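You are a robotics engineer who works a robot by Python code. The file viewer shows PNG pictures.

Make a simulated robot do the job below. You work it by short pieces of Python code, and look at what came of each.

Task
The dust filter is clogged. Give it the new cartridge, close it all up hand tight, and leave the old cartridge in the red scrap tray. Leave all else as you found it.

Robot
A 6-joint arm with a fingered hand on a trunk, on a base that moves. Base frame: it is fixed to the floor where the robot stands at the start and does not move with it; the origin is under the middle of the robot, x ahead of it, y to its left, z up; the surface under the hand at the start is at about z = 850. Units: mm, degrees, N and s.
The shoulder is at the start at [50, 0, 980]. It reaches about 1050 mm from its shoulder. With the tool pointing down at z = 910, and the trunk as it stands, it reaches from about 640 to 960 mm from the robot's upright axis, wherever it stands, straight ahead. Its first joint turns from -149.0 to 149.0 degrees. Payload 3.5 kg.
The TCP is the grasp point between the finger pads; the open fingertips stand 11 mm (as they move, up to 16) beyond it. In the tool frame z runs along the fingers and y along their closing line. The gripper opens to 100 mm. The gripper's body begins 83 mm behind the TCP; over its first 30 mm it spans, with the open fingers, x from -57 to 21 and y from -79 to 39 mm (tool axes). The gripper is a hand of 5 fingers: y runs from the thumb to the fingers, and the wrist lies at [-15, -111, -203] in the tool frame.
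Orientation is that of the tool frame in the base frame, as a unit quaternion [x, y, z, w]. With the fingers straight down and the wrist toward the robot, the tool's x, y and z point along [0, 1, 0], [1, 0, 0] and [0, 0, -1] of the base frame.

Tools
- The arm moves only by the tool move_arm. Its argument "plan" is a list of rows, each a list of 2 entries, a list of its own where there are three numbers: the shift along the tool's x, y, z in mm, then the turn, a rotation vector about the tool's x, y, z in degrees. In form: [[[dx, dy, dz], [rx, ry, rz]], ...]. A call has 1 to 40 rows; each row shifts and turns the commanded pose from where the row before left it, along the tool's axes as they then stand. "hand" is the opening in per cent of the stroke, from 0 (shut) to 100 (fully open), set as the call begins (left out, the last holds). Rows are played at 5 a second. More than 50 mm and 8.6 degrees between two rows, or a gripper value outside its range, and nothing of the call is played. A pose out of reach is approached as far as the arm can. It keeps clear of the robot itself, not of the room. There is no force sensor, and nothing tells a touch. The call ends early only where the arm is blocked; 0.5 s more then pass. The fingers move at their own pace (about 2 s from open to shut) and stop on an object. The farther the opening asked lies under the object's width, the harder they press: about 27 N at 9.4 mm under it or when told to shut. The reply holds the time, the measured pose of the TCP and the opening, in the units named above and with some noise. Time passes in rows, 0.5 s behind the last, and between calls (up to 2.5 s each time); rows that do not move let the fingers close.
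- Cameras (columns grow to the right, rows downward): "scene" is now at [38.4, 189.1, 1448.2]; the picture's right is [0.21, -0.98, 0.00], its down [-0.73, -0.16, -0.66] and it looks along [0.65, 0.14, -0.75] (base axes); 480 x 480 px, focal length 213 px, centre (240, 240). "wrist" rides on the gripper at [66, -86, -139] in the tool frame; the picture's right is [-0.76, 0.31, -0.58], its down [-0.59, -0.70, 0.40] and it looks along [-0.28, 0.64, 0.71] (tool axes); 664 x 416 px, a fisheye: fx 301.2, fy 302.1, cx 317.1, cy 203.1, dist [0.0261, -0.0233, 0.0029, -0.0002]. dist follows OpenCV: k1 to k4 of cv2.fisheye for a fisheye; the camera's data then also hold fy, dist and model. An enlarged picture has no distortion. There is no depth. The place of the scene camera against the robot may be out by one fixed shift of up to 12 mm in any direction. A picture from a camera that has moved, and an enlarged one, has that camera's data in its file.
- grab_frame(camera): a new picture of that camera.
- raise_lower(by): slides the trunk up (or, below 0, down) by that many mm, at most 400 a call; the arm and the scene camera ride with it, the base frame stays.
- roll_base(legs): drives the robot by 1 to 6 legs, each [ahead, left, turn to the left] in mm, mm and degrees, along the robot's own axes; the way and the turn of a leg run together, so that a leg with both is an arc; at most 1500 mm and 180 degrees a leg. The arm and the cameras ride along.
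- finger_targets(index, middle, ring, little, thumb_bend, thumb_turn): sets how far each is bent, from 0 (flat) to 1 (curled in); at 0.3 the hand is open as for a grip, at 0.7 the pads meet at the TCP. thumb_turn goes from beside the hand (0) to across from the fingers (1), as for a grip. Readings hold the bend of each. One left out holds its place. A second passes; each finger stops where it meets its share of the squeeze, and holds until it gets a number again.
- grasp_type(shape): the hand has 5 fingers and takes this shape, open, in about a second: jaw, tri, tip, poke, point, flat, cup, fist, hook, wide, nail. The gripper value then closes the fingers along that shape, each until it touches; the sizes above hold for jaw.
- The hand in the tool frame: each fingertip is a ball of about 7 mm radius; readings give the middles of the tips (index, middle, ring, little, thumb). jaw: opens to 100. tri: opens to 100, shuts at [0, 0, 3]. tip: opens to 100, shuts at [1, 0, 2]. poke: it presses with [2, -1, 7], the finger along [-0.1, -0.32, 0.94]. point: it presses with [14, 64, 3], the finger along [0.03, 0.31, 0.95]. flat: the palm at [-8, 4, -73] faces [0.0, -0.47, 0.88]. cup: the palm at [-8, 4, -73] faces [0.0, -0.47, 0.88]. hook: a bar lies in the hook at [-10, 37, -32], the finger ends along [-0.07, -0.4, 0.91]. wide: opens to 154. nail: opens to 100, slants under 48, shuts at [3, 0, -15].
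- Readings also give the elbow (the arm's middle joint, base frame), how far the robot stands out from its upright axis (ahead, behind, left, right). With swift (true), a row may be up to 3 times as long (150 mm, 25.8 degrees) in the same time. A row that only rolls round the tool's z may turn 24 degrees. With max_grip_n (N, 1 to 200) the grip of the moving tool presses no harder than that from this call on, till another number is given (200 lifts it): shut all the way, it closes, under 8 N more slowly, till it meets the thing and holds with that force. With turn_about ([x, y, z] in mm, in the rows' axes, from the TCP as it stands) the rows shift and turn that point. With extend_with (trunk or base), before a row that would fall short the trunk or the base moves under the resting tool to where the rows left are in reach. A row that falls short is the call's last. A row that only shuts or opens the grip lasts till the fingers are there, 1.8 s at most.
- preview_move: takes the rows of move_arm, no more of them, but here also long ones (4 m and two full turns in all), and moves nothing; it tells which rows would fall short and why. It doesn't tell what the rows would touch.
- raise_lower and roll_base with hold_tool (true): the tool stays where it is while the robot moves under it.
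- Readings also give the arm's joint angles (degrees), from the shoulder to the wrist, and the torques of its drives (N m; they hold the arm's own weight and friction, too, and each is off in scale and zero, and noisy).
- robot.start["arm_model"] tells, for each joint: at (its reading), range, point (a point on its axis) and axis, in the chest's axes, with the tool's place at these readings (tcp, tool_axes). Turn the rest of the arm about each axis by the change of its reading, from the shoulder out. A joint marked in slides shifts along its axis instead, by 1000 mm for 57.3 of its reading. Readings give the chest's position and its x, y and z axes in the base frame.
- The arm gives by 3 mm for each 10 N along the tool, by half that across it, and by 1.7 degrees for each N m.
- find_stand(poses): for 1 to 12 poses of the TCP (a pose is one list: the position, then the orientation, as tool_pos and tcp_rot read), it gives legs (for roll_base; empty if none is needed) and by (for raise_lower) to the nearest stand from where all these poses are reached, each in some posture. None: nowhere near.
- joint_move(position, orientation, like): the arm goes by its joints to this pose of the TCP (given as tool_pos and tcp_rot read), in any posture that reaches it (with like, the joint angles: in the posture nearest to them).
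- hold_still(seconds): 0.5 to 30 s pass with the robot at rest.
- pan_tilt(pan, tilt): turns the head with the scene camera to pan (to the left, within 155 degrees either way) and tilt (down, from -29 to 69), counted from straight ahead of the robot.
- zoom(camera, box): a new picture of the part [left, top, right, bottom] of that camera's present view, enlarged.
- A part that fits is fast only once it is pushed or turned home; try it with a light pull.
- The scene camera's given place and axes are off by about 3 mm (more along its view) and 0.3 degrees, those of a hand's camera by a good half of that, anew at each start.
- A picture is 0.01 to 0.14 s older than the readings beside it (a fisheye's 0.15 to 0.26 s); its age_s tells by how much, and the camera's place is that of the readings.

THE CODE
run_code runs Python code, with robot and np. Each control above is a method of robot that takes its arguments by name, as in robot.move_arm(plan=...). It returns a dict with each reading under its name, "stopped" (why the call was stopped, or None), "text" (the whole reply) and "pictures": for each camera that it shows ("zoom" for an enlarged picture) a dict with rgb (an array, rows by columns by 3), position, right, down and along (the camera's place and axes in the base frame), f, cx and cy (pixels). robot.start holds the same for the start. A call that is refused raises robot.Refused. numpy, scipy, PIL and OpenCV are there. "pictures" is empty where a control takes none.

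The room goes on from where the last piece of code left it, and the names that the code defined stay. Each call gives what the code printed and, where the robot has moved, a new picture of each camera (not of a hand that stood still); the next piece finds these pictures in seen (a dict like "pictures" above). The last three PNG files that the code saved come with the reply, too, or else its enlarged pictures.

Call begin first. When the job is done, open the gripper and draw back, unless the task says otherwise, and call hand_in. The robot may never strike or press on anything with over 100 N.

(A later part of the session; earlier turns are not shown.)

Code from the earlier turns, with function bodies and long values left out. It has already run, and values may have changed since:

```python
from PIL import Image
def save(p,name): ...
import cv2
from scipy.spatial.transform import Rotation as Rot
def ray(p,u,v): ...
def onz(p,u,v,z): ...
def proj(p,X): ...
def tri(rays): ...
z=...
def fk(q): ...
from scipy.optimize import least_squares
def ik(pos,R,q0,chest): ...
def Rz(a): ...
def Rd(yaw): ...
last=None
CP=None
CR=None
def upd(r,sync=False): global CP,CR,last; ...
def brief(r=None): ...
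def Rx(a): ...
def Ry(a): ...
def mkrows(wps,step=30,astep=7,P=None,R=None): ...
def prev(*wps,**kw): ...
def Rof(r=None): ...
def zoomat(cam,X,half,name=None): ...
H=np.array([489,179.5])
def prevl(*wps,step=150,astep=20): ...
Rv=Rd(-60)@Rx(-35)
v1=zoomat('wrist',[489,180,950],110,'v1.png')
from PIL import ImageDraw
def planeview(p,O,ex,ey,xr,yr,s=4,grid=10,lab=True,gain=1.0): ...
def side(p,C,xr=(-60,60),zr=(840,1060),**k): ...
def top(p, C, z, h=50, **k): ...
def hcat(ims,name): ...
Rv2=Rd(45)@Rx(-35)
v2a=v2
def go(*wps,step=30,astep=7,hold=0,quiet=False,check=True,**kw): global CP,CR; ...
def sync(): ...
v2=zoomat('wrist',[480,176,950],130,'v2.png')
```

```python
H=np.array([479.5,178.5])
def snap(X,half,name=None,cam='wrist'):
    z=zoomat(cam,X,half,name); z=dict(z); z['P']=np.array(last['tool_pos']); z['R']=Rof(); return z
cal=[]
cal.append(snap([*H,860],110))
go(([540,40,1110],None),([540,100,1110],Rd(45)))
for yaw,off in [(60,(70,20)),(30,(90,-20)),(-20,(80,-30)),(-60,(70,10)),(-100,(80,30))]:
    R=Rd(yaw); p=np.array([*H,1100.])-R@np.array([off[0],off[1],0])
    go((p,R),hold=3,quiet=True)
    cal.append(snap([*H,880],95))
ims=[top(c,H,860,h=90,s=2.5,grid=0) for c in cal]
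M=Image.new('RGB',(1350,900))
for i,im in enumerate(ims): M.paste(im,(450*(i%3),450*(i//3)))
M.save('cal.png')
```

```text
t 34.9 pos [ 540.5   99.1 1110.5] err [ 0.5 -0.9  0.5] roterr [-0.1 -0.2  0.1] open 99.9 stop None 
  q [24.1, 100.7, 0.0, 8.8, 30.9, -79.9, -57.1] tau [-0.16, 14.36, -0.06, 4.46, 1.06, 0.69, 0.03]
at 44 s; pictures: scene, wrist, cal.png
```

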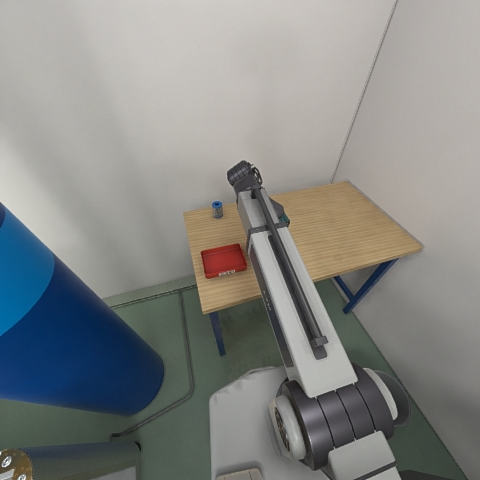

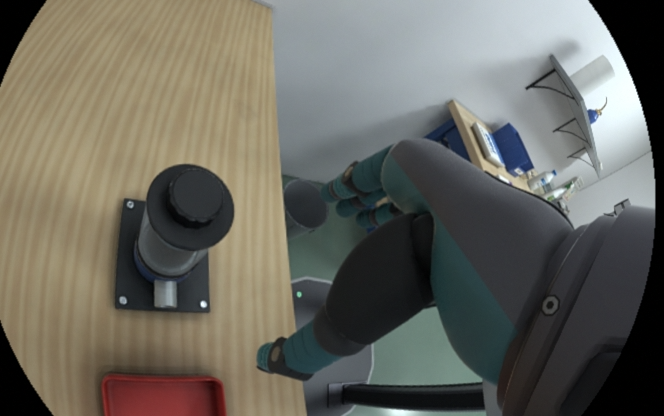

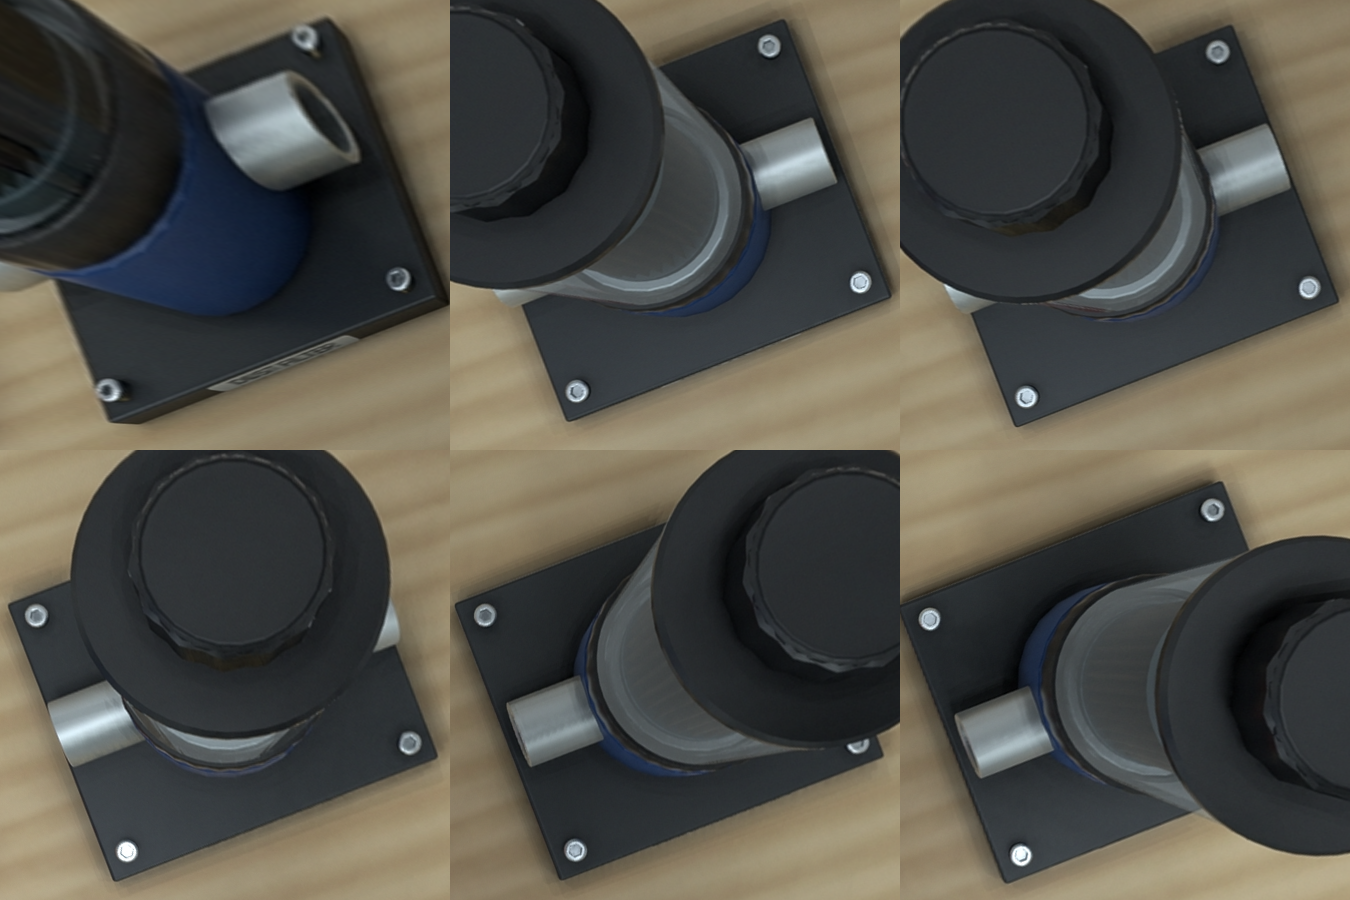

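```python
obs=[]
def addtop(c,name,u,v):
    X=np.array([H[0]+90-v/2.5,H[1]+90-u/2.5,860.]); obs.append((c,name,proj(c,X)[0]))
for i,d in enumerate([dict(B=(108,390),C=(398,279),D=(305,38)),dict(B=(127,391),C=(410,282),D=(319,45)),dict(B=(126,397),C=(409,287),D=(317,51)),dict(A=(35,165),B=(126,401),C=(408,292)),dict(A=(34,165),B=(125,399)),dict(A=(28,169),B=(121,405),D=(312,60))]):
    for n,uv in d.items(): addtop(cal[i],n,*uv)
for n,uv in dict(A=(48,508),D=(181,396)).items(): obs.append((v1,n,np.array(uv,float)))
for n,uv in dict(A=(219,423),B=(306,595),C=(458,440),D=(386,326)).items(): obs.append((v2a,n,np.array(uv,float)))
tiles=[]
for c,n,uv in obs:
    u,v=uv; im=Image.fromarray(c['rgb']).transform((160,160),Image.EXTENT,(u-16,v-16,u+16,v+16),Image.BICUBIC)
    d=ImageDraw.Draw(im); d.line([70,80,90,80],fill='red'); d.line([80,70,80,90],fill='red'); d.text((2,2),'%d %s'%(len(tiles),n),fill='yellow'); tiles.append(im)
M=Image.new('RGB',(160*8,160*3))
for i,t in enumerate(tiles): M.paste(t,(160*(i%8),160*(i//8)))
M.save('tiles.png')
hcat([top(c,H,1044,h=30,s=4,grid=10,gain=1.8) for c in cal[1:]],'knobs.png')
for c in cal:
    print(c['R'].T@(c['position']-c['P']), np.round(c['R'].T@c['along'],4).tolist(),c['f'],c['cx'],c['cy'])
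```

```text
[  66.   -84.  -141.7] [-0.2846, 0.6401, 0.7137] 242.6 520.2 143.5
[  63.   -86.6 -141.1] [-0.2834, 0.6411, 0.7133] 653.8 792.1 149.9
[  64.2  -86.2 -139.5] [-0.2822, 0.6427, 0.7122] 517.1 819.5 109.1
[  64.9  -86.9 -139.3] [-0.2823, 0.6429, 0.712] 504.8 812.0 79.9
[  66.3  -84.5 -139.6] [-0.2829, 0.6398, 0.7147] 631.4 793.9 126.9
[  67.5  -86.7 -140.6] [-0.2854, 0.6418, 0.7117] 673.1 793.7 183.8
at 44 s; pictures: tiles.png, knobs.png
```

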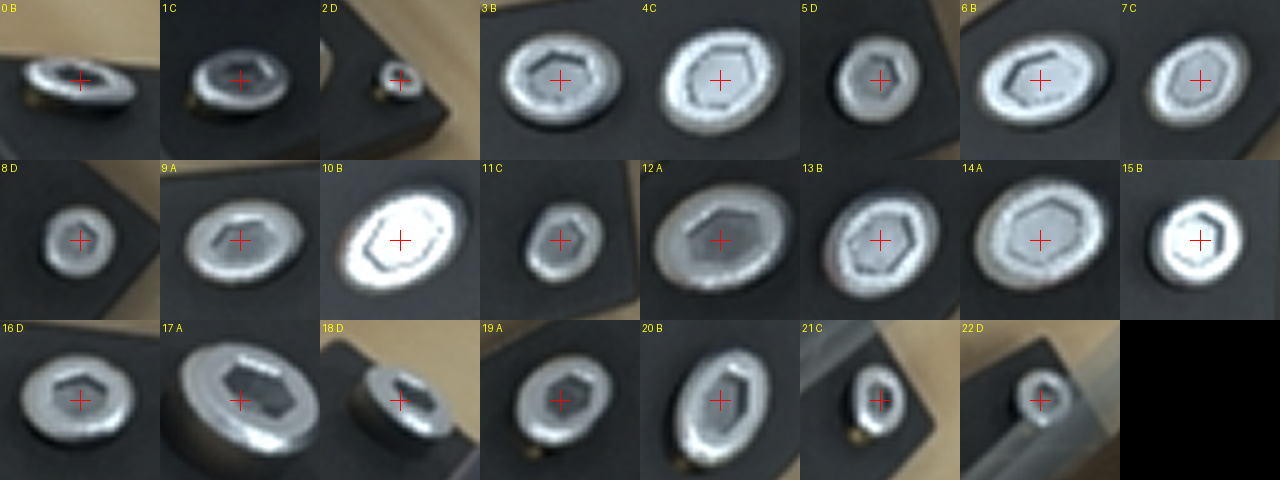

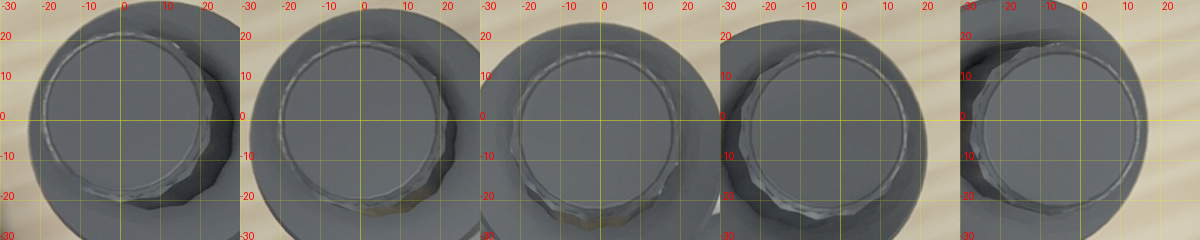

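```python
np.set_printoptions(precision=2,suppress=True)
for i in range(5):
    r=robot.hold_still(seconds=0.5); g=robot.grab_frame(camera='wrist'); p=g['pictures']['wrist']
    print(r['tool_pos'],r['tcp_rot'],r['chest position'],p['position'],np.round(p['along'],4).tolist(),Rof(r).T@(p['position']-r['tool_pos']))
print(g.keys(),CP,cal[-1]['P'],cal[-1]['position'])
```

```text
[404.8, 221.5, 1098.3] [0.996, -0.084, 0.003, -0.005] [-185.0, 130.4, 1195.6] [ 484.9  294.3 1240.1] [-0.3837, -0.5785, -0.7198] [  67.5   -86.67 -140.55]
[404.8, 221.5, 1098.3] [0.996, -0.084, 0.003, -0.005] [-185.0, 130.4, 1195.6] [ 484.9  294.3 1240.1] [-0.3836, -0.5785, -0.7198] [  67.5   -86.67 -140.55]
[404.8, 221.5, 1098.3] [0.996, -0.084, 0.003, -0.005] [-185.0, 130.4, 1195.6] [ 484.8  294.4 1240.1] [-0.3836, -0.5785, -0.7198] [  67.39  -86.75 -140.55]
[404.8, 221.5, 1098.3] [0.996, -0.084, 0.003, -0.005] [-185.0, 130.4, 1195.6] [ 484.8  294.4 1240.1] [-0.3836, -0.5785, -0.7198] [  67.39  -86.75 -140.55]
[404.8, 221.5, 1098.3] [0.996, -0.084, 0.003, -0.005] [-185.0, 130.4, 1195.6] [ 484.8  294.4 1240.1] [-0.3836, -0.5785, -0.7198] [  67.39  -86.75 -140.55]
dict_keys(['stopped', 'text', 'taken', 'pictures']) [ 405.92  221.94 1100.  ] [ 404.8  221.5 1098.3] [ 484.9  294.3 1240.1]
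at 47 s; pictures: scene, wrist
```

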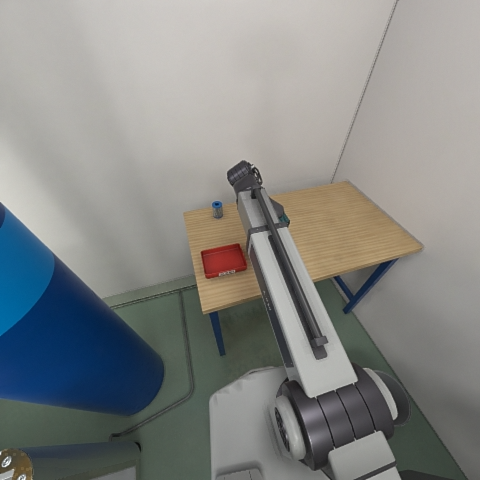

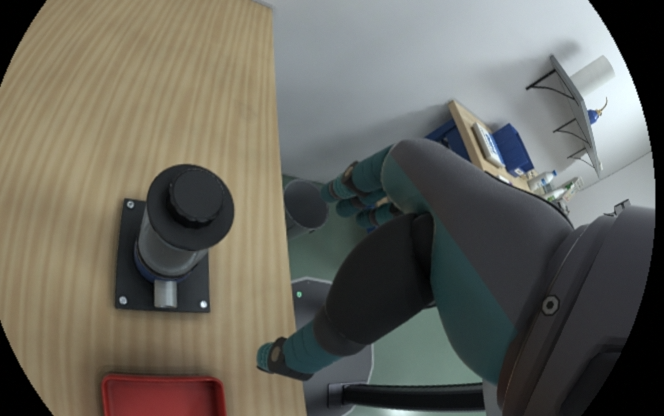

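```python
obs2=[(c,n,uv.copy()) for c,n,uv in obs]
for i,d in {0:(0,-0.3),1:(0.1,-0.3),2:(0.3,-0.2),5:(-0.5,-0.2),9:(0.7,0),12:(0.4,-0.4),14:(0.2,-1),15:(-0.6,0),16:(-0.3,-0.5),17:(3.6,-1.8),18:(2,-0.6),19:(0.6,-0.1),20:(0.6,0.6),21:(-0.2,0),22:(0.6,-0.6)}.items(): obs2[i][2][:]+=d
for c,(a,b) in zip(cal[1:],[(0.3,2.0),(0,0),(-1.0,-2.7),(-3.1,-3.0),(-4.8,-2.3)]):
    obs2.append((c,'K',proj(c,[H[0]+b,H[1]-a,1044])[0]))
def corr(c,x):
    A=np.array([c['right'],c['down'],c['along']]).T
    A2=A@Rot.from_rotvec(x[3:6],degrees=True).as_matrix()
    d=dict(c); d['position']=np.array(c['position'])+A@x[:3]; d['right'],d['down'],d['along']=A2.T
    return d
names='ABCDK'
def res(x):
    out=[]
    for c,n,uv in obs2:
        X=x[6+3*names.index(n):9+3*names.index(n)]
        o,d=ray(corr(c,x),*uv); out+=list(np.cross(X-o,d))
    return np.r_[out,x[:3]/2*0.3,x[3:6]/0.2*0.3]
x0=np.r_[np.zeros(6),505,255,860,410,218,860,455,104,860,550,141,860,*H,1044]
s=least_squares(res,x0); XC=s.x[:6]; print(XC); print(s.x[6:].reshape(-1,3)); print(np.linalg.norm(s.fun[:-6].reshape(-1,3),axis=1))
print('centre',s.x[6:18].reshape(-1,3).mean(0))
for c in cal:
    cc=corr(c,XC); print(c['R'].T@(cc['position']-c['P']), c['position']-c['P']-c['R']@np.array([66,-86,-139.5]))
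```

```text
[ 0.99 -5.63 -1.01 -0.25 -0.13 -0.11]
[[ 504.73  255.    868.67]
 [ 411.72  218.96  869.81]
 [ 454.73  107.61  869.52]
 [ 547.97  143.7   868.43]
 [ 479.79  181.24 1048.78]]
[0.83 0.67 0.37 1.08 0.85 0.94 0.6  0.53 0.68 0.1  0.33 0.72 0.89 1.46
 0.89 0.66 1.04 0.28 0.49 0.3  0.56 0.85 0.75 0.46 0.45 0.15 0.15 0.4 ]
centre [479.79 181.32 869.11]
[  68.81  -80.34 -145.23] [0.31 0.27 2.97]
[  65.81  -82.97 -144.6 ] [ 2.34 -2.03  1.57]
[  67.07  -82.6  -143.02] [ 0.72 -1.64 -0.03]
[  67.77  -83.27 -142.83] [-1.19 -0.72 -0.22]
[  69.11  -80.86 -143.15] [ 1.   -1.18  0.12]
[  70.35  -83.06 -144.09] [1.58 0.39 1.07]
at 47 s; pictures: none, as the robot has not moved
```

```python
H=np.array([479.8,181.0])
def hand(v,n=3,**k):
    r=robot.move_arm(plan=[[[0,0,0],[0,0,0]]]*n,hand=v,**k); upd(r); return r
def tips(r=None):
    r=r or last; print('open',r['opening'],'tips',r['fingertips'],'bend',r['bend'])
go(([*H,1130],Rd(-90)))
upd(robot.grasp_type(shape='tri')); tips()
fp=[]
for v in (70,55,44,30,0):
    r=hand(v,6); tips(); fp.append((r,r['pictures']['wrist']))
for shp in ('jaw',):
    upd(robot.grasp_type(shape=shp))
    for v in (55,44,30):
        r=hand(v,6); tips()
upd(robot.grasp_type(shape='tri')); r=hand(44,6)
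z=robot.zoom(camera='wrist',box=[200,140,420,360])['pictures']['zoom']
im=Image.fromarray(z['rgb']); d=ImageDraw.Draw(im)
for t in r['fingertips']:
    X=np.array(r['tool_pos'])+Rof(r)@np.array(t)
    for c,col in ((z,'red'),(corr(z,XC),'yellow')):
        u,v=proj(c,X)[0]; rr=7*z['f']/np.linalg.norm(X-z['position']); d.ellipse([u-rr,v-rr,u+rr,v+rr],outline=col)
im.save('tips.png')
```

```text
t 48.1 pos [ 479.8  180.7 1128.5] err [ 0.  -0.3 -1.5] roterr [0.11 0.   0.23] open 99.9 stop None 
  q [-2.1, 102.5, 0.0, 8.9, -37.9, -108.3, 93.5] tau [-0.66, 12.99, -0.26, 4.69, -0.96, 0.08, 0.14]
open 99.8 tips [[8.0, 55.4, 0.6], [-8.4, 56.8, 4.1], [-24.1, -15.8, -38.0], [-35.9, -12.9, -39.8], [0.7, -58.1, 2.6]] bend [0.31, 0.3, 0.92, 0.9, 0.29, 0.98]
open 70.2 tips [[8.8, 42.7, 3.8], [-9.4, 41.4, 3.9], [-23.6, -15.6, -40.9], [-33.1, -15.9, -48.9], [0.0, -42.9, 2.9]] bend [0.42, 0.42, 0.93, 0.96, 0.42, 0.99]
Traceback (most recent call last):
  File "code15", line 11, in <module>
    r=hand(v,6); tips(); fp.append((r,r['pictures']['wrist']))
                                      ~~~~~~~~~~~~~^^^^^^^^^
KeyError: 'wrist'
at 51 s; pictures: scene, wrist
```

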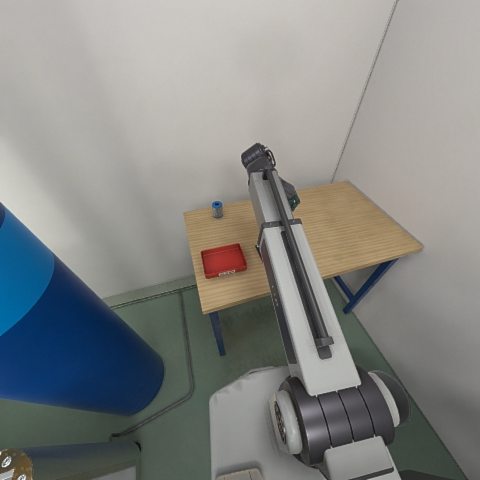

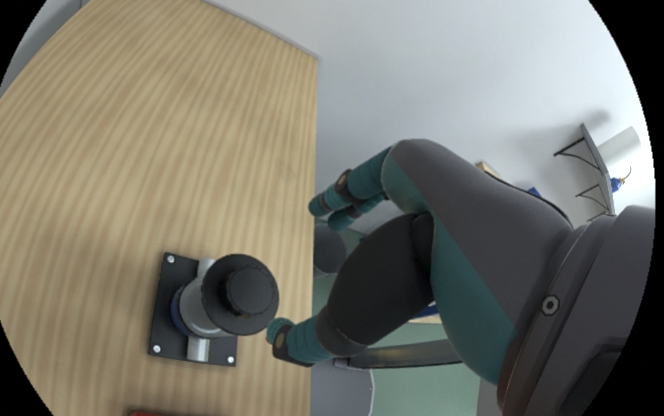

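```python
def tipview(box=(200,140,420,360)):
    r=last
    z=robot.zoom(camera='wrist',box=list(box))['pictures']['zoom']
    im=Image.fromarray(z['rgb']); d=ImageDraw.Draw(im)
    for t in np.array(r['fingertips'])[[0,1,4]]:
        X=np.array(r['tool_pos'])+Rof(r)@np.array(t)
        for c,col in ((z,'red'),(corr(z,XC),'yellow')):
            u,v=proj(c,X)[0]; rr=7*z['f']/np.linalg.norm(X-z['position']); d.ellipse([u-rr,v-rr,u+rr,v+rr],outline=col)
    return im
ims=[]
for v in (55,44,30,10):
    r=hand(v,6); tips()
    if v in (44,10): ims.append(tipview())
hcat(ims,'tips.png')
upd(robot.grasp_type(shape='jaw'))
for v in (55,44,30):
    r=hand(v,6); tips()
upd(robot.grasp_type(shape='tri')); r=hand(75,6)
```

```text
open 54.1 tips [[7.9, 35.0, 4.0], [-8.6, 34.8, 4.0], [-23.6, -15.6, -40.9], [-33.9, -16.4, -48.7], [-0.8, -36.4, 3.3]] bend [0.48, 0.48, 0.94, 0.96, 0.49, 1.0]
open 44.6 tips [[9.3, 28.0, 4.3], [-9.1, 28.8, 3.8], [-24.1, -16.6, -40.9], [-33.5, -15.5, -49.2], [0.3, -30.2, 3.0]] bend [0.53, 0.52, 0.94, 0.96, 0.52, 1.0]
open 30.6 tips [[8.7, 22.0, 3.8], [-9.3, 22.2, 3.3], [-24.1, -16.6, -40.9], [-33.4, -15.9, -47.9], [-0.3, -23.2, 3.1]] bend [0.59, 0.58, 0.93, 0.96, 0.58, 1.0]
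open 13.0 tips [[9.5, 11.9, 3.5], [-8.8, 11.7, 4.1], [-22.6, -17.2, -40.6], [-33.3, -16.7, -48.7], [0.1, -13.2, 2.4]] bend [0.68, 0.66, 0.94, 0.96, 0.66, 1.0]
open 56.9 tips [[5.9, 34.4, 3.1], [-11.1, 34.6, 4.5], [-27.0, 35.4, 0.1], [-43.7, 35.8, -12.7], [0.2, -35.5, 2.6]] bend [0.47, 0.48, 0.48, 0.48, 0.49, 1.0]
open 44.7 tips [[6.4, 28.9, 4.3], [-11.6, 29.9, 4.1], [-27.5, 29.3, 0.1], [-42.3, 32.0, -11.8], [0.4, -29.8, 3.0]] bend [0.53, 0.52, 0.52, 0.53, 0.52, 1.0]
open 30.2 tips [[5.9, 21.0, 3.8], [-10.8, 21.5, 4.8], [-27.2, 22.7, -0.5], [-41.3, 24.1, -10.9], [-0.1, -23.2, 3.2]] bend [0.59, 0.58, 0.58, 0.58, 0.58, 1.0]
at 70 s; pictures: scene, wrist, tips.png
```

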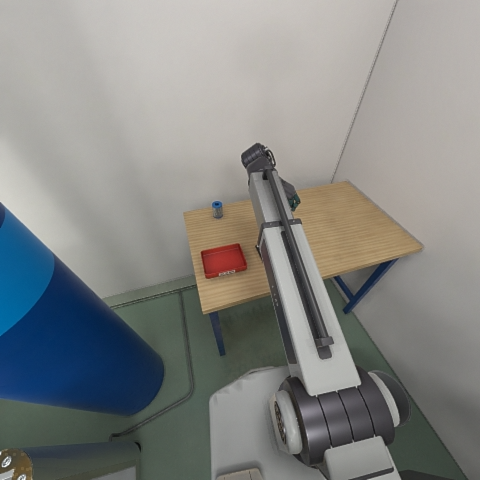

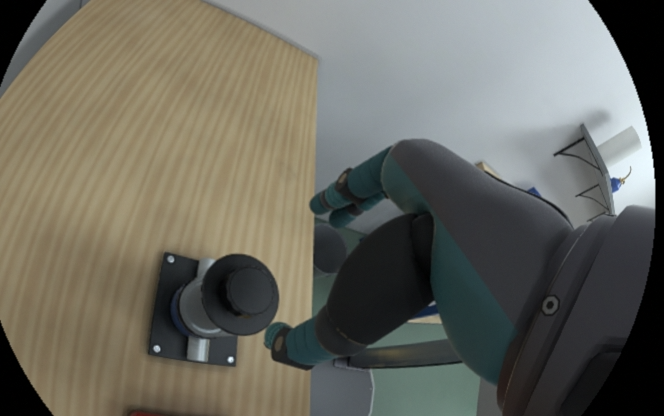

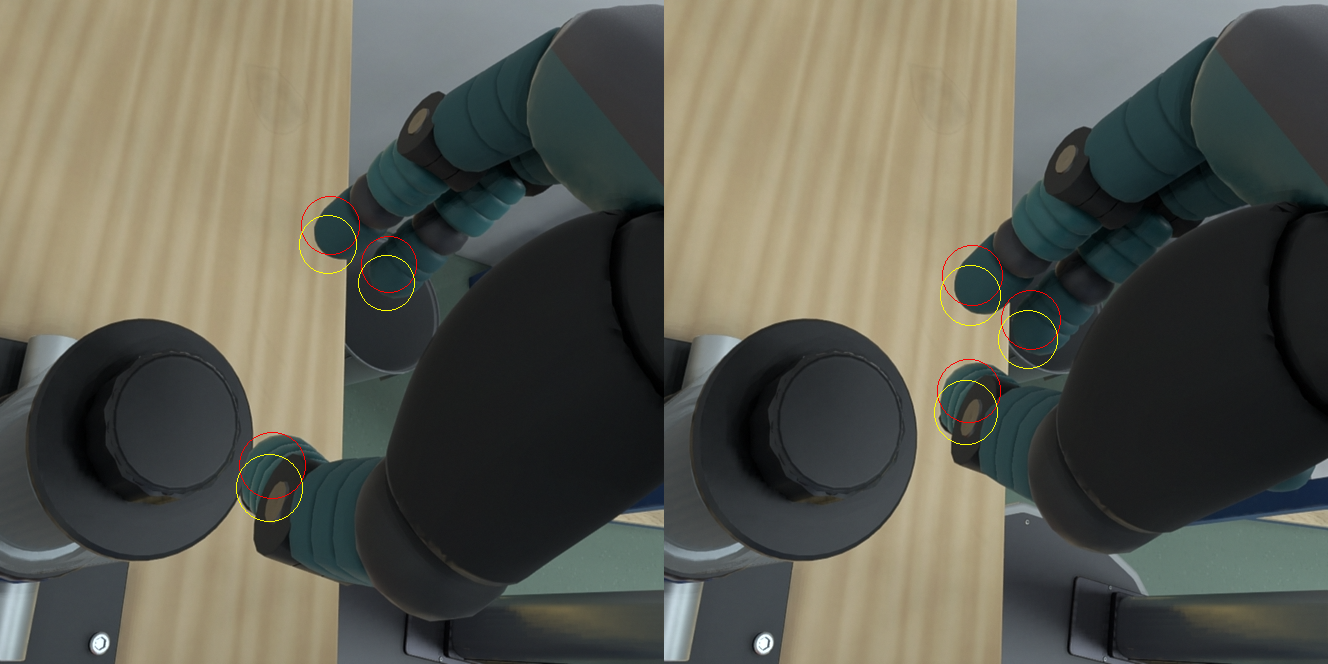

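```python
go(([*H,1080],Rd(-105)))
go(([*H,1039],None),step=12,hold=2)
tipview((170,150,420,400)).save('a.png')
```

```text
t 71.3 pos [ 479.3  181.1 1080.8] err [-0.5  0.1  0.8] roterr [-0.1   0.13  0.18] open 74.7 stop None 
  q [-1.6, 97.6, 0.0, 10.0, -35.3, -113.1, 108.7] tau [-0.57, 14.42, 0.08, 3.23, -0.7, -0.39, 0.05]
t 72.7 pos [ 478.7  181.6 1037.4] err [-1.1  0.6 -1.6] roterr [-0.08  0.24  0.3 ] open 74.7 stop None 
  q [-1.6, 94.0, 0.0, 9.8, -34.5, -110.1, 110.8] tau [-0.12, 13.89, -0.14, 1.79, -0.77, -0.27, 0.06]
at 73 s; pictures: scene, wrist, a.png
```

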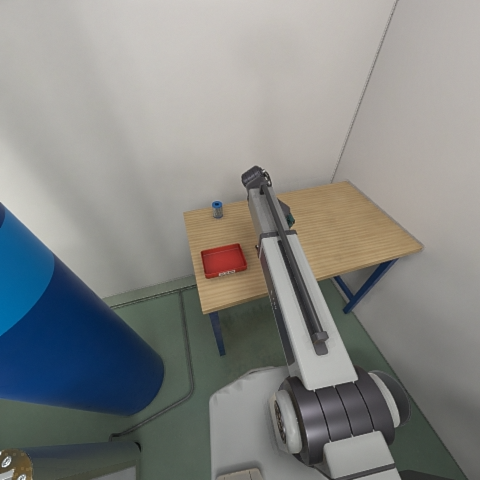

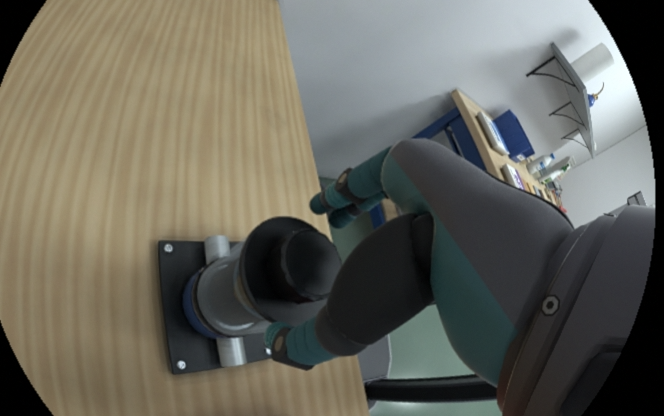

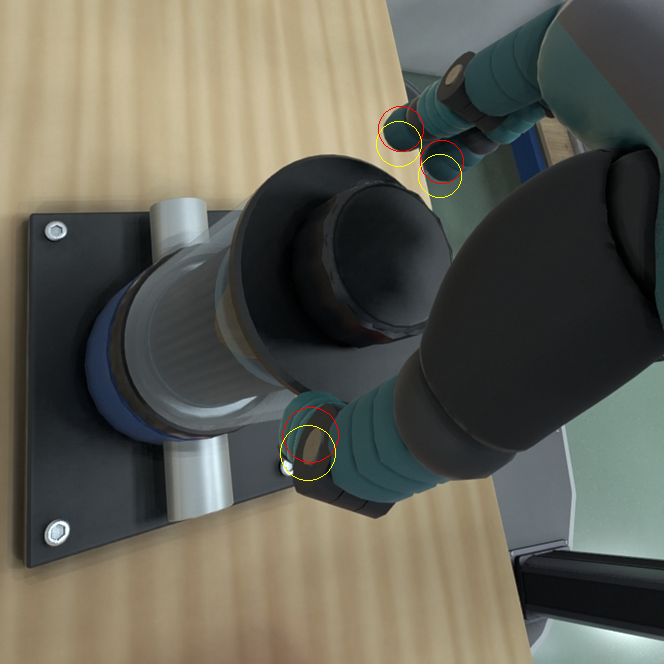

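```python
def wz(box=(170,150,420,400)):
    return robot.zoom(camera='wrist',box=list(box))['pictures']['zoom']
go(([*H,1038],None),quiet=True)
r=hand(0,8); tips(); brief()
za=wz()
def turn(a,dz=0,step=6,hold=0,quiet=False,**k):
    n=int(np.ceil(abs(a)/step)); P=CP.copy(); R=CR.copy()
    return go(*[(P+[0,0,dz*i/n],Rz(a*i/n)@R) for i in range(1,n+1)],astep=8.5,hold=hold,quiet=quiet,check=False,**k)
for i in range(3):
    turn(10,step=3); tips()
zb=wz()
hcat([Image.fromarray(za['rgb']),Image.fromarray(zb['rgb'])],'a.png')
```

```text
open 30.0 tips [[9.1, 23.3, 3.7], [-9.4, 24.6, 4.1], [-23.4, -20.5, -55.1], [-31.8, -17.0, -62.3], [0.0, -25.0, 3.0]] bend [0.57, 0.57, 1.0, 1.0, 0.56, 1.0]
t 77.3 pos [ 478.4  180.8 1037.4] err [-1.4 -0.2 -0.6] roterr [-0.2   0.26  0.18] open 30.0 stop None 
  q [-1.6, 93.9, 0.0, 9.7, -34.5, -110.0, 110.9] tau [-0.77, 15.04, -0.24, 1.75, -0.63, -0.26, 0.1]
t 78.4 pos [ 476.3  180.8 1036.2] err [-3.5 -0.2 -1.8] roterr [-0.23 -0.1  -0.39] open 28.4 stop None 
  q [-2.1, 94.0, 0.0, 8.6, -36.1, -104.9, 103.5] tau [-0.38, 14.47, -0.06, 5.33, -1.2, 1.64, 0.07]
open 28.4 tips [[7.7, 23.0, 3.9], [-9.5, 22.4, 3.6], [-23.4, -20.5, -55.1], [-32.6, -17.1, -63.3], [3.7, -26.0, 2.7]] bend [0.56, 0.58, 1.0, 1.0, 0.56, 0.99]
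t 79.6 pos [ 479.   180.5 1037.8] err [-0.8 -0.5 -0.2] roterr [-0.23  0.1  -0.41] open 28.2 stop None 
  q [-2.2, 94.2, 0.0, 7.6, -37.0, -99.3, 95.1] tau [-0.32, 14.25, 0.14, 2.53, -0.93, 0.83, 0.0]
open 28.2 tips [[9.7, 23.2, 3.9], [-9.1, 22.4, 3.3], [-23.4, -20.5, -55.1], [-32.6, -17.1, -63.3], [0.6, -24.1, 3.5]] bend [0.57, 0.57, 1.0, 1.0, 0.56, 1.0]
t 80.8 pos [ 481.2  181.4 1037.4] err [ 1.4  0.4 -0.6] roterr [-0.21 -0.14  0.06] open 29.0 stop None 
  q [-2.2, 94.3, 0.0, 6.5, -37.3, -92.8, 86.8] tau [-0.14, 13.78, -0.29, -0.93, -0.78, -0.63, -0.1]
open 29.0 tips [[10.6, 21.1, 3.7], [-7.7, 24.4, 3.6], [-23.4, -20.5, -55.1], [-32.6, -17.1, -63.3], [-5.1, -25.1, 2.2]] bend [0.59, 0.57, 1.0, 1.0, 0.58, 1.0]
at 81 s; pictures: scene, wrist, a.png
```

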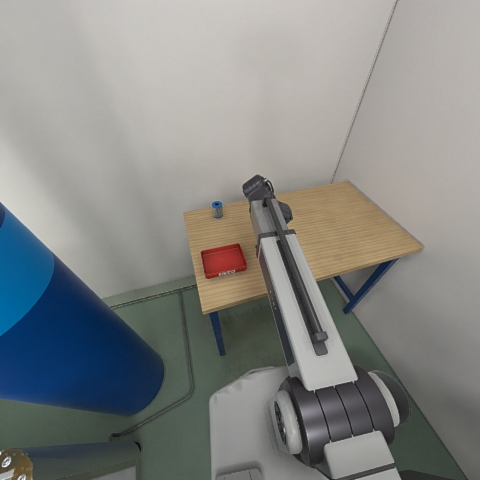

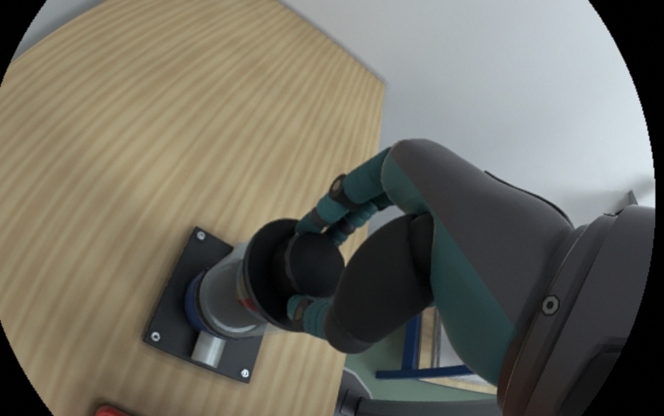

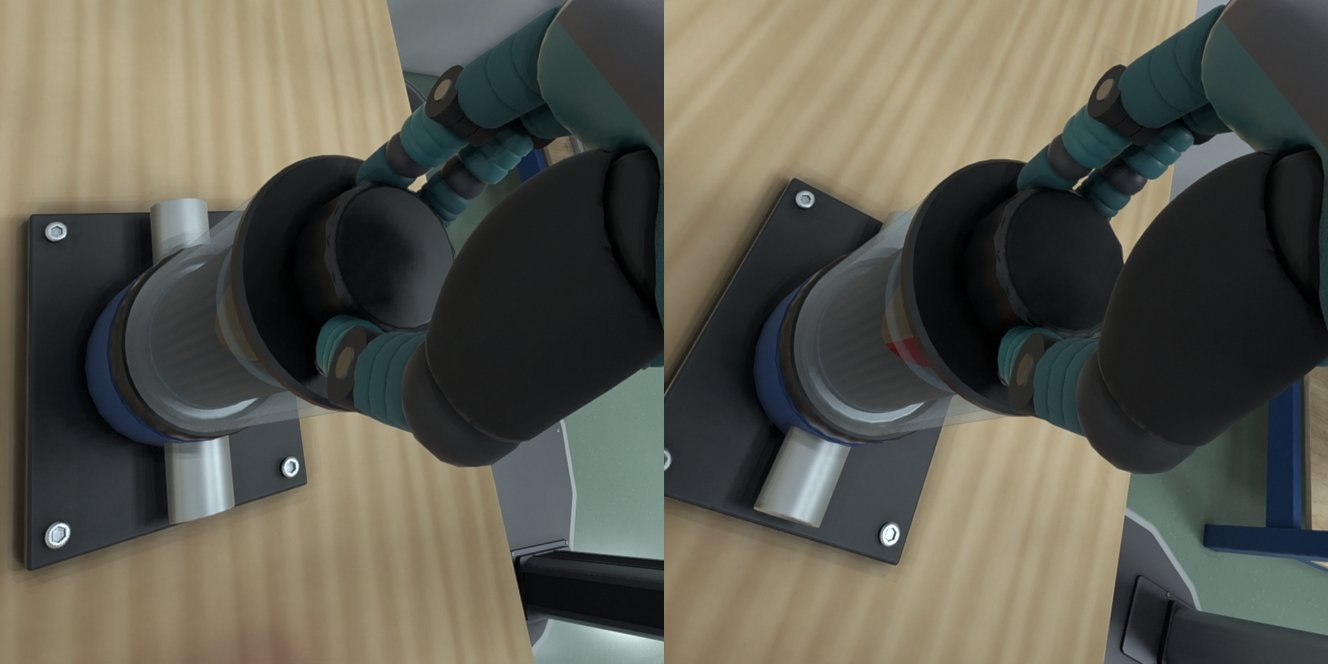

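```python
def gam(z,g=2.0): return Image.fromarray((255*(z['rgb']/255.)**(1/g)).astype(np.uint8))
kb=(255,215,345,305)
k0=wz(kb); turn(15,step=3); tips(); k1=wz(kb)
hcat([gam(k0),gam(k1)],'a.png')
```

```text
t 82.3 pos [ 479.5  180.6 1037.1] err [-0.3 -0.4 -0.9] roterr [ 0.03 -0.11  0.02] open 29.2 stop None 
  q [-1.3, 94.6, 0.0, 4.8, -35.4, -83.7, 73.9] tau [-0.7, 13.4, 0.34, 3.21, -0.42, 0.77, 0.14]
open 29.2 tips [[8.7, 22.9, 3.8], [-9.9, 22.7, 4.0], [-23.4, -20.5, -55.1], [-32.6, -17.1, -63.3], [1.0, -26.9, 2.9]] bend [0.57, 0.57, 1.0, 1.0, 0.55, 1.0]
at 82 s; pictures: scene, wrist, a.png
```

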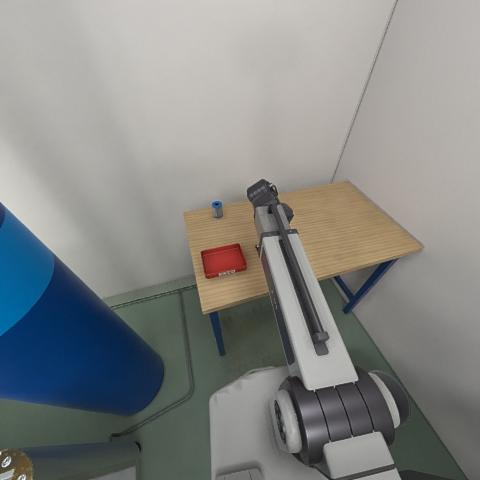

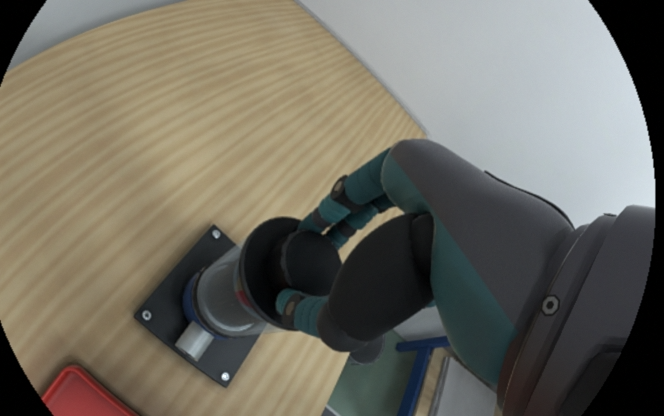

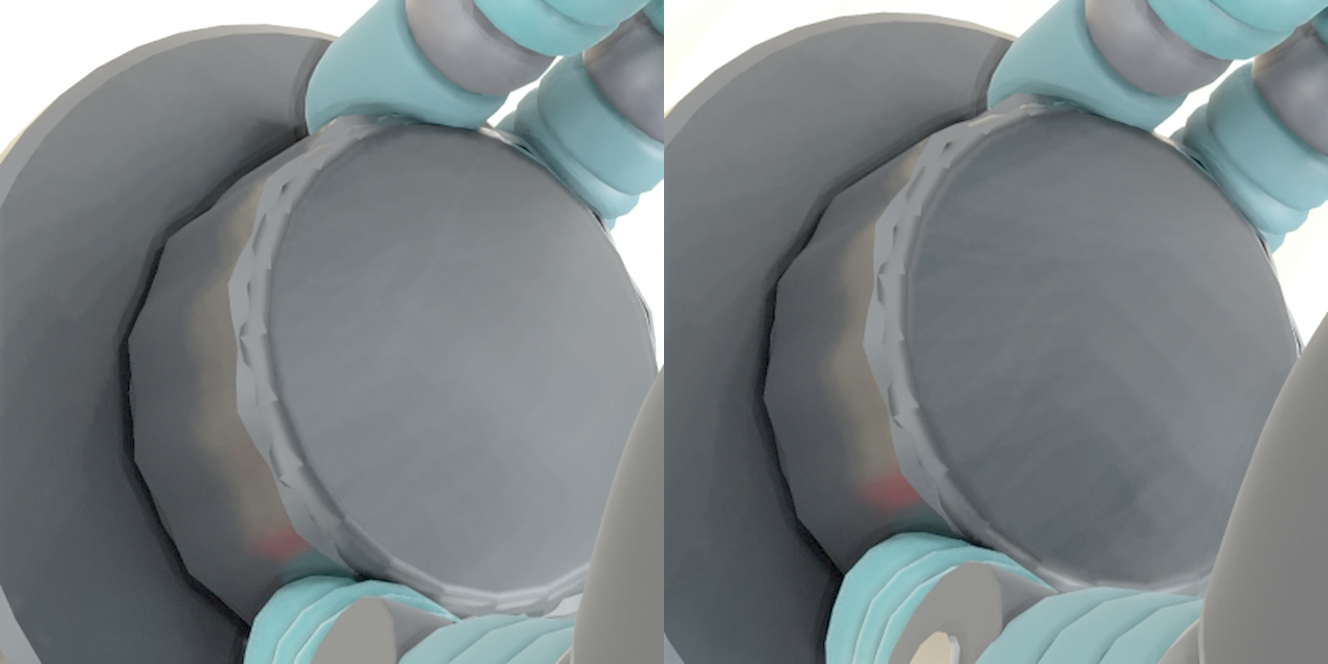

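```python
ims=[]
for i in range(6):
    turn(7,step=3.5,quiet=True); print(np.array(last['fingertips'])[[0,1,4]].ravel(),np.array(last['tool_pos'])-CP,last['joint torques'])
    ims.append(gam(wz(kb)).resize((440,440)))
M=Image.new('RGB',(1320,880))
for i,im in enumerate(ims): M.paste(im,(440*(i%3),440*(i//3)))
M.save('a.png')
```

```text
[  8.7  22.9   3.8  -8.9  23.6   4.5   1.  -26.9   2.9] [-0.2 -0.2 -0.9] [-1.2, 13.29, -0.22, 2.45, -0.18, 0.85, 0.1]
[  8.7  22.9   3.8  -8.9  23.6   4.5   0.2 -26.1   3.2] [ 0.  -0.1 -0.8] [-0.6, 13.17, 0.26, 2.7, -0.43, 1.03, 0.14]
[  8.8  22.1   4.   -8.9  23.6   4.5   0.2 -26.1   3.2] [-0.1 -0.2 -0.7] [1.12, 13.09, 0.21, 2.38, -1.16, 0.84, 0.01]
[  8.8  22.1   4.   -8.9  23.6   4.5   0.7 -25.9   3.7] [ 0.1 -0.5 -0.6] [1.29, 12.85, 0.0, 2.56, -1.05, 0.78, 0.15]
[ 10.2  22.1   3.9  -8.9  22.2   4.   -0.9 -25.5   2.9] [-1.2  0.3 -0.2] [1.52, 12.16, -0.12, 2.92, -1.03, 1.19, 0.07]
[  7.5  22.4   3.9  -9.2  22.    3.2   0.9 -26.2   3.2] [-1.   0.6 -0.2] [3.06, 12.52, -0.2, 2.7, -1.23, 1.25, 0.01]
at 88 s; pictures: scene, wrist, a.png
```

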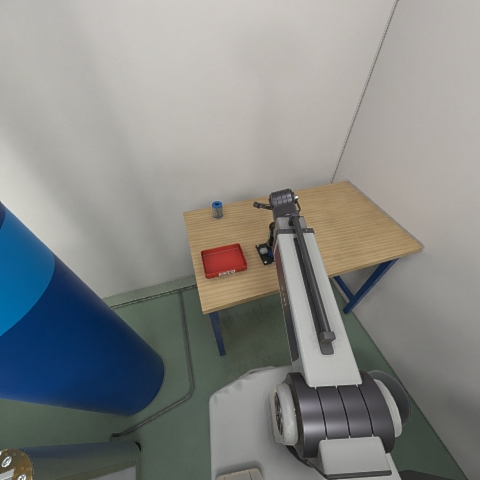

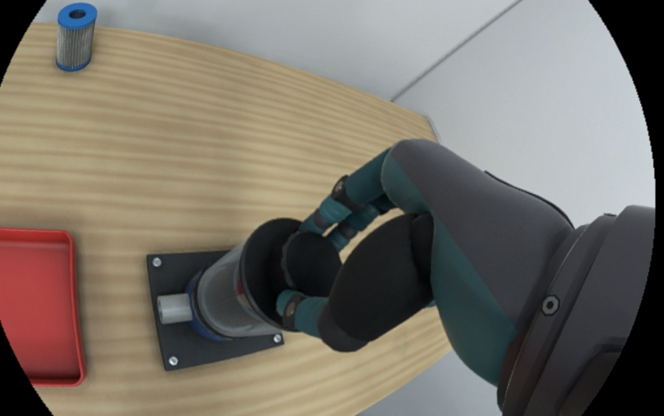

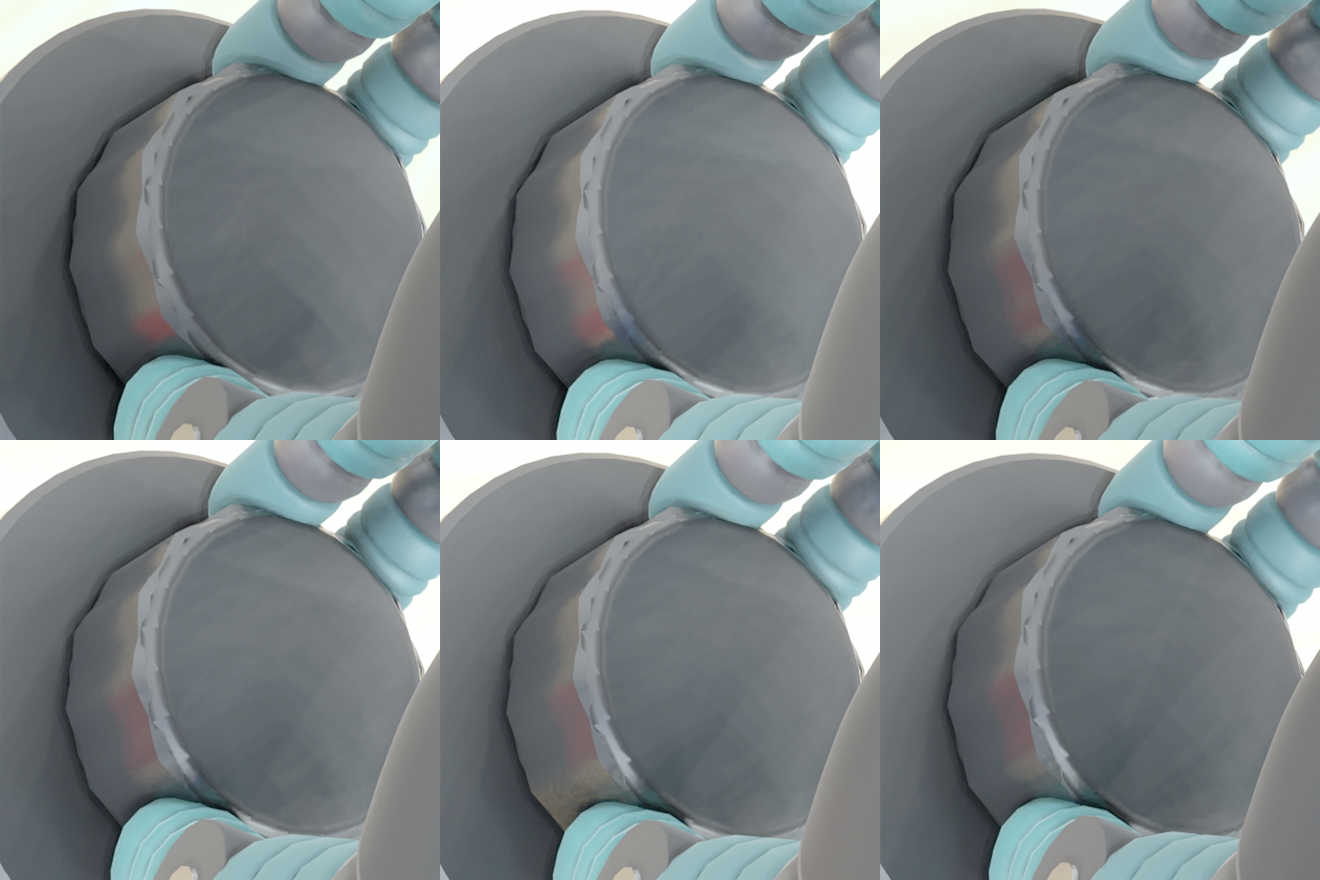

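```python
def st():
    print('yaw %.1f'%yawof(),'z %.1f'%CP[2],'tips',np.array(last['fingertips'])[[0,1,4]].ravel(),'err',np.array(last['tool_pos'])-CP,'tau',last['joint torques'],'op',last['opening'])
def yawof(R=None):
    R=CR if R is None else R
    return np.degrees(np.arctan2(R[1,1],R[0,1]))
for i in range(4):
    turn(20.75,dz=0.3,step=4.5,quiet=True); st()
s1=zoomat('scene',[*H,950],30,'b.png')
hcat([gam(wz(kb)),gam(wz((170,240,280,350)))],'a.png')
```

```text
yaw 2.7 z 1038.3 tips [  8.5  22.5   4.4  -9.2  22.    3.7   0.2 -25.8   3.1] err [ 0.   0.7 -1.1] tau [3.28, 12.21, -0.36, 2.92, -0.83, 1.5, -0.09] op 28.7
yaw 23.5 z 1038.6 tips [  8.5  22.5   4.4  -9.2  22.    3.7   0.2 -25.8   3.1] err [-0.3  0.9 -1.3] tau [2.32, 12.46, -0.13, 3.17, -0.64, 1.41, -0.16] op 28.7
yaw 44.2 z 1038.9 tips [  8.5  22.5   4.4  -8.8  22.3   4.5   0.2 -25.8   3.1] err [-1.9  0.8 -0.4] tau [3.26, 14.13, 0.45, 4.06, 0.06, 1.56, -0.21] op 28.6
yaw 65.0 z 1039.2 tips [  8.5  22.5   4.4  -8.8  22.3   4.5   0.2 -25.8   3.1] err [-2.2  0.7 -0.4] tau [3.61, 14.83, -0.24, 5.82, 0.45, 1.78, -0.23] op 28.6
at 93 s; pictures: scene, wrist, b.png, a.png
```

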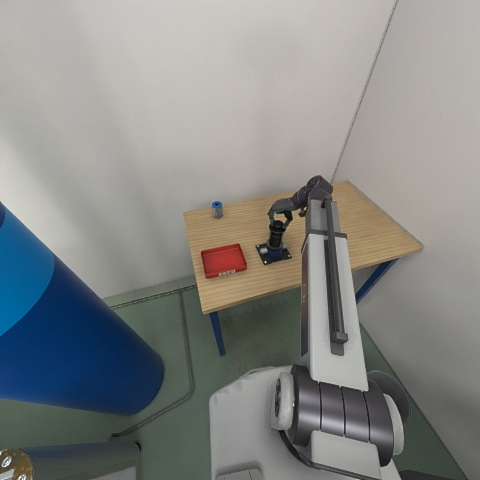

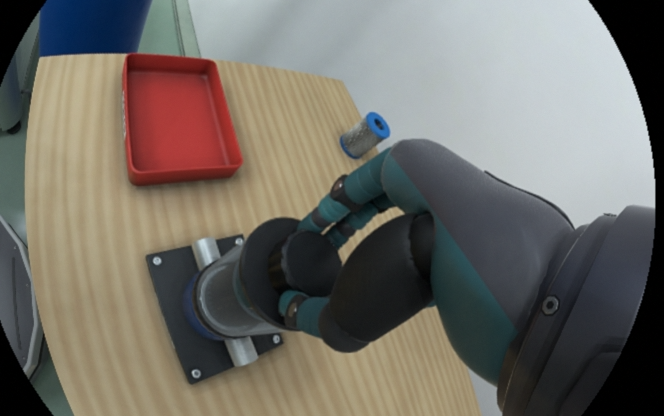

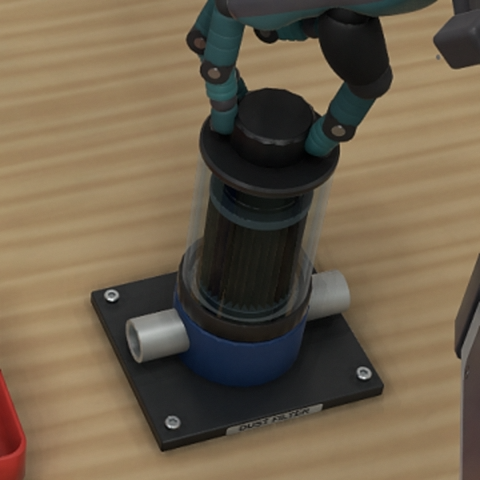

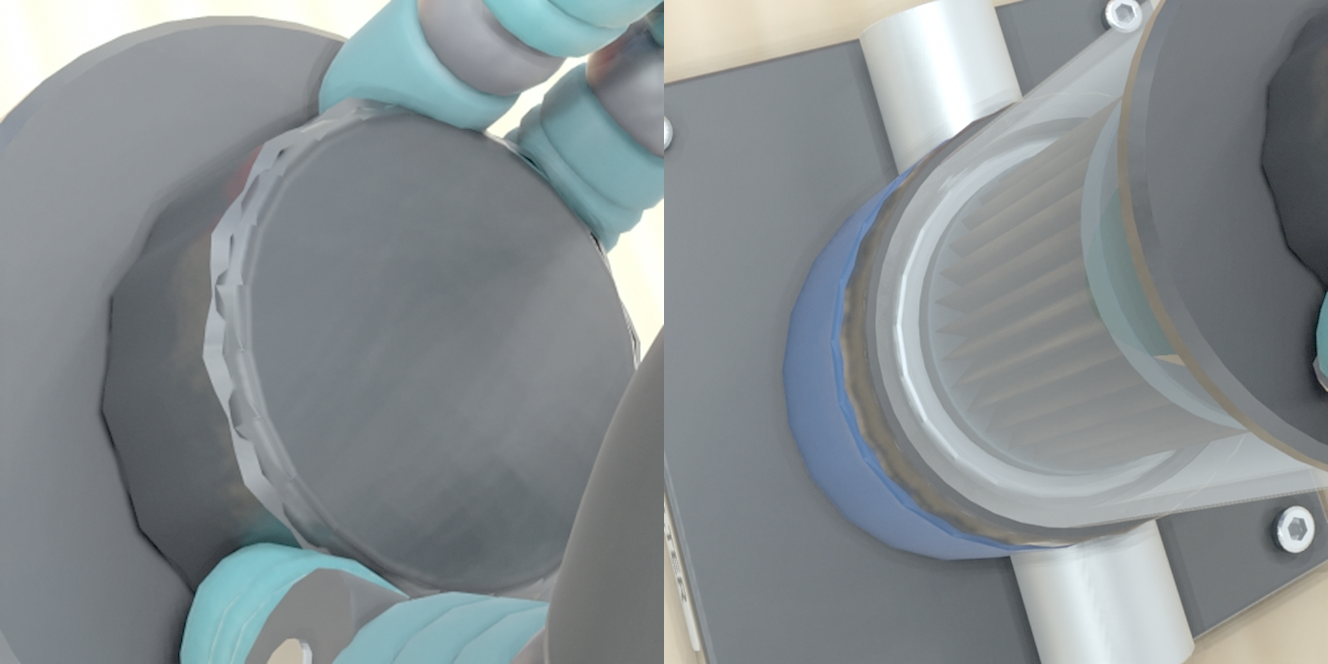

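```python
def pull(d=3):
    P=CP.copy(); a=wz((170,240,280,350))
    st(); go((P+[0,0,d],None),step=1.5,hold=2,quiet=True,check=False); st(); b=wz((170,240,280,350))
    return P,a,b
P,a,b=pull(3)
go((P,None),step=1.5,hold=1,quiet=True,check=False); st()
hcat([gam(a,1.5),gam(b,1.5)],'a.png')
```

```text
yaw 65.0 z 1039.2 tips [  8.5  22.5   4.4  -8.8  22.3   4.5   0.2 -25.8   3.1] err [-2.2  0.7 -0.4] tau [3.61, 14.83, -0.24, 5.82, 0.45, 1.78, -0.23] op 28.6
yaw 65.0 z 1042.2 tips [  8.5  22.5   4.4  -8.8  22.3   4.5   0.2 -25.8   3.1] err [-1.2 -0.5 -3. ] tau [3.49, 17.39, -0.24, 4.93, 0.83, 1.48, -0.18] op 28.1
yaw 65.0 z 1039.2 tips [  8.5  22.5   4.4  -8.8  22.3   4.5   0.2 -25.8   3.1] err [-1.3 -0.5 -0.3] tau [3.15, 15.81, 0.22, 3.63, 0.17, 1.13, -0.12] op 28.1
at 95 s; pictures: scene, wrist, a.png
```

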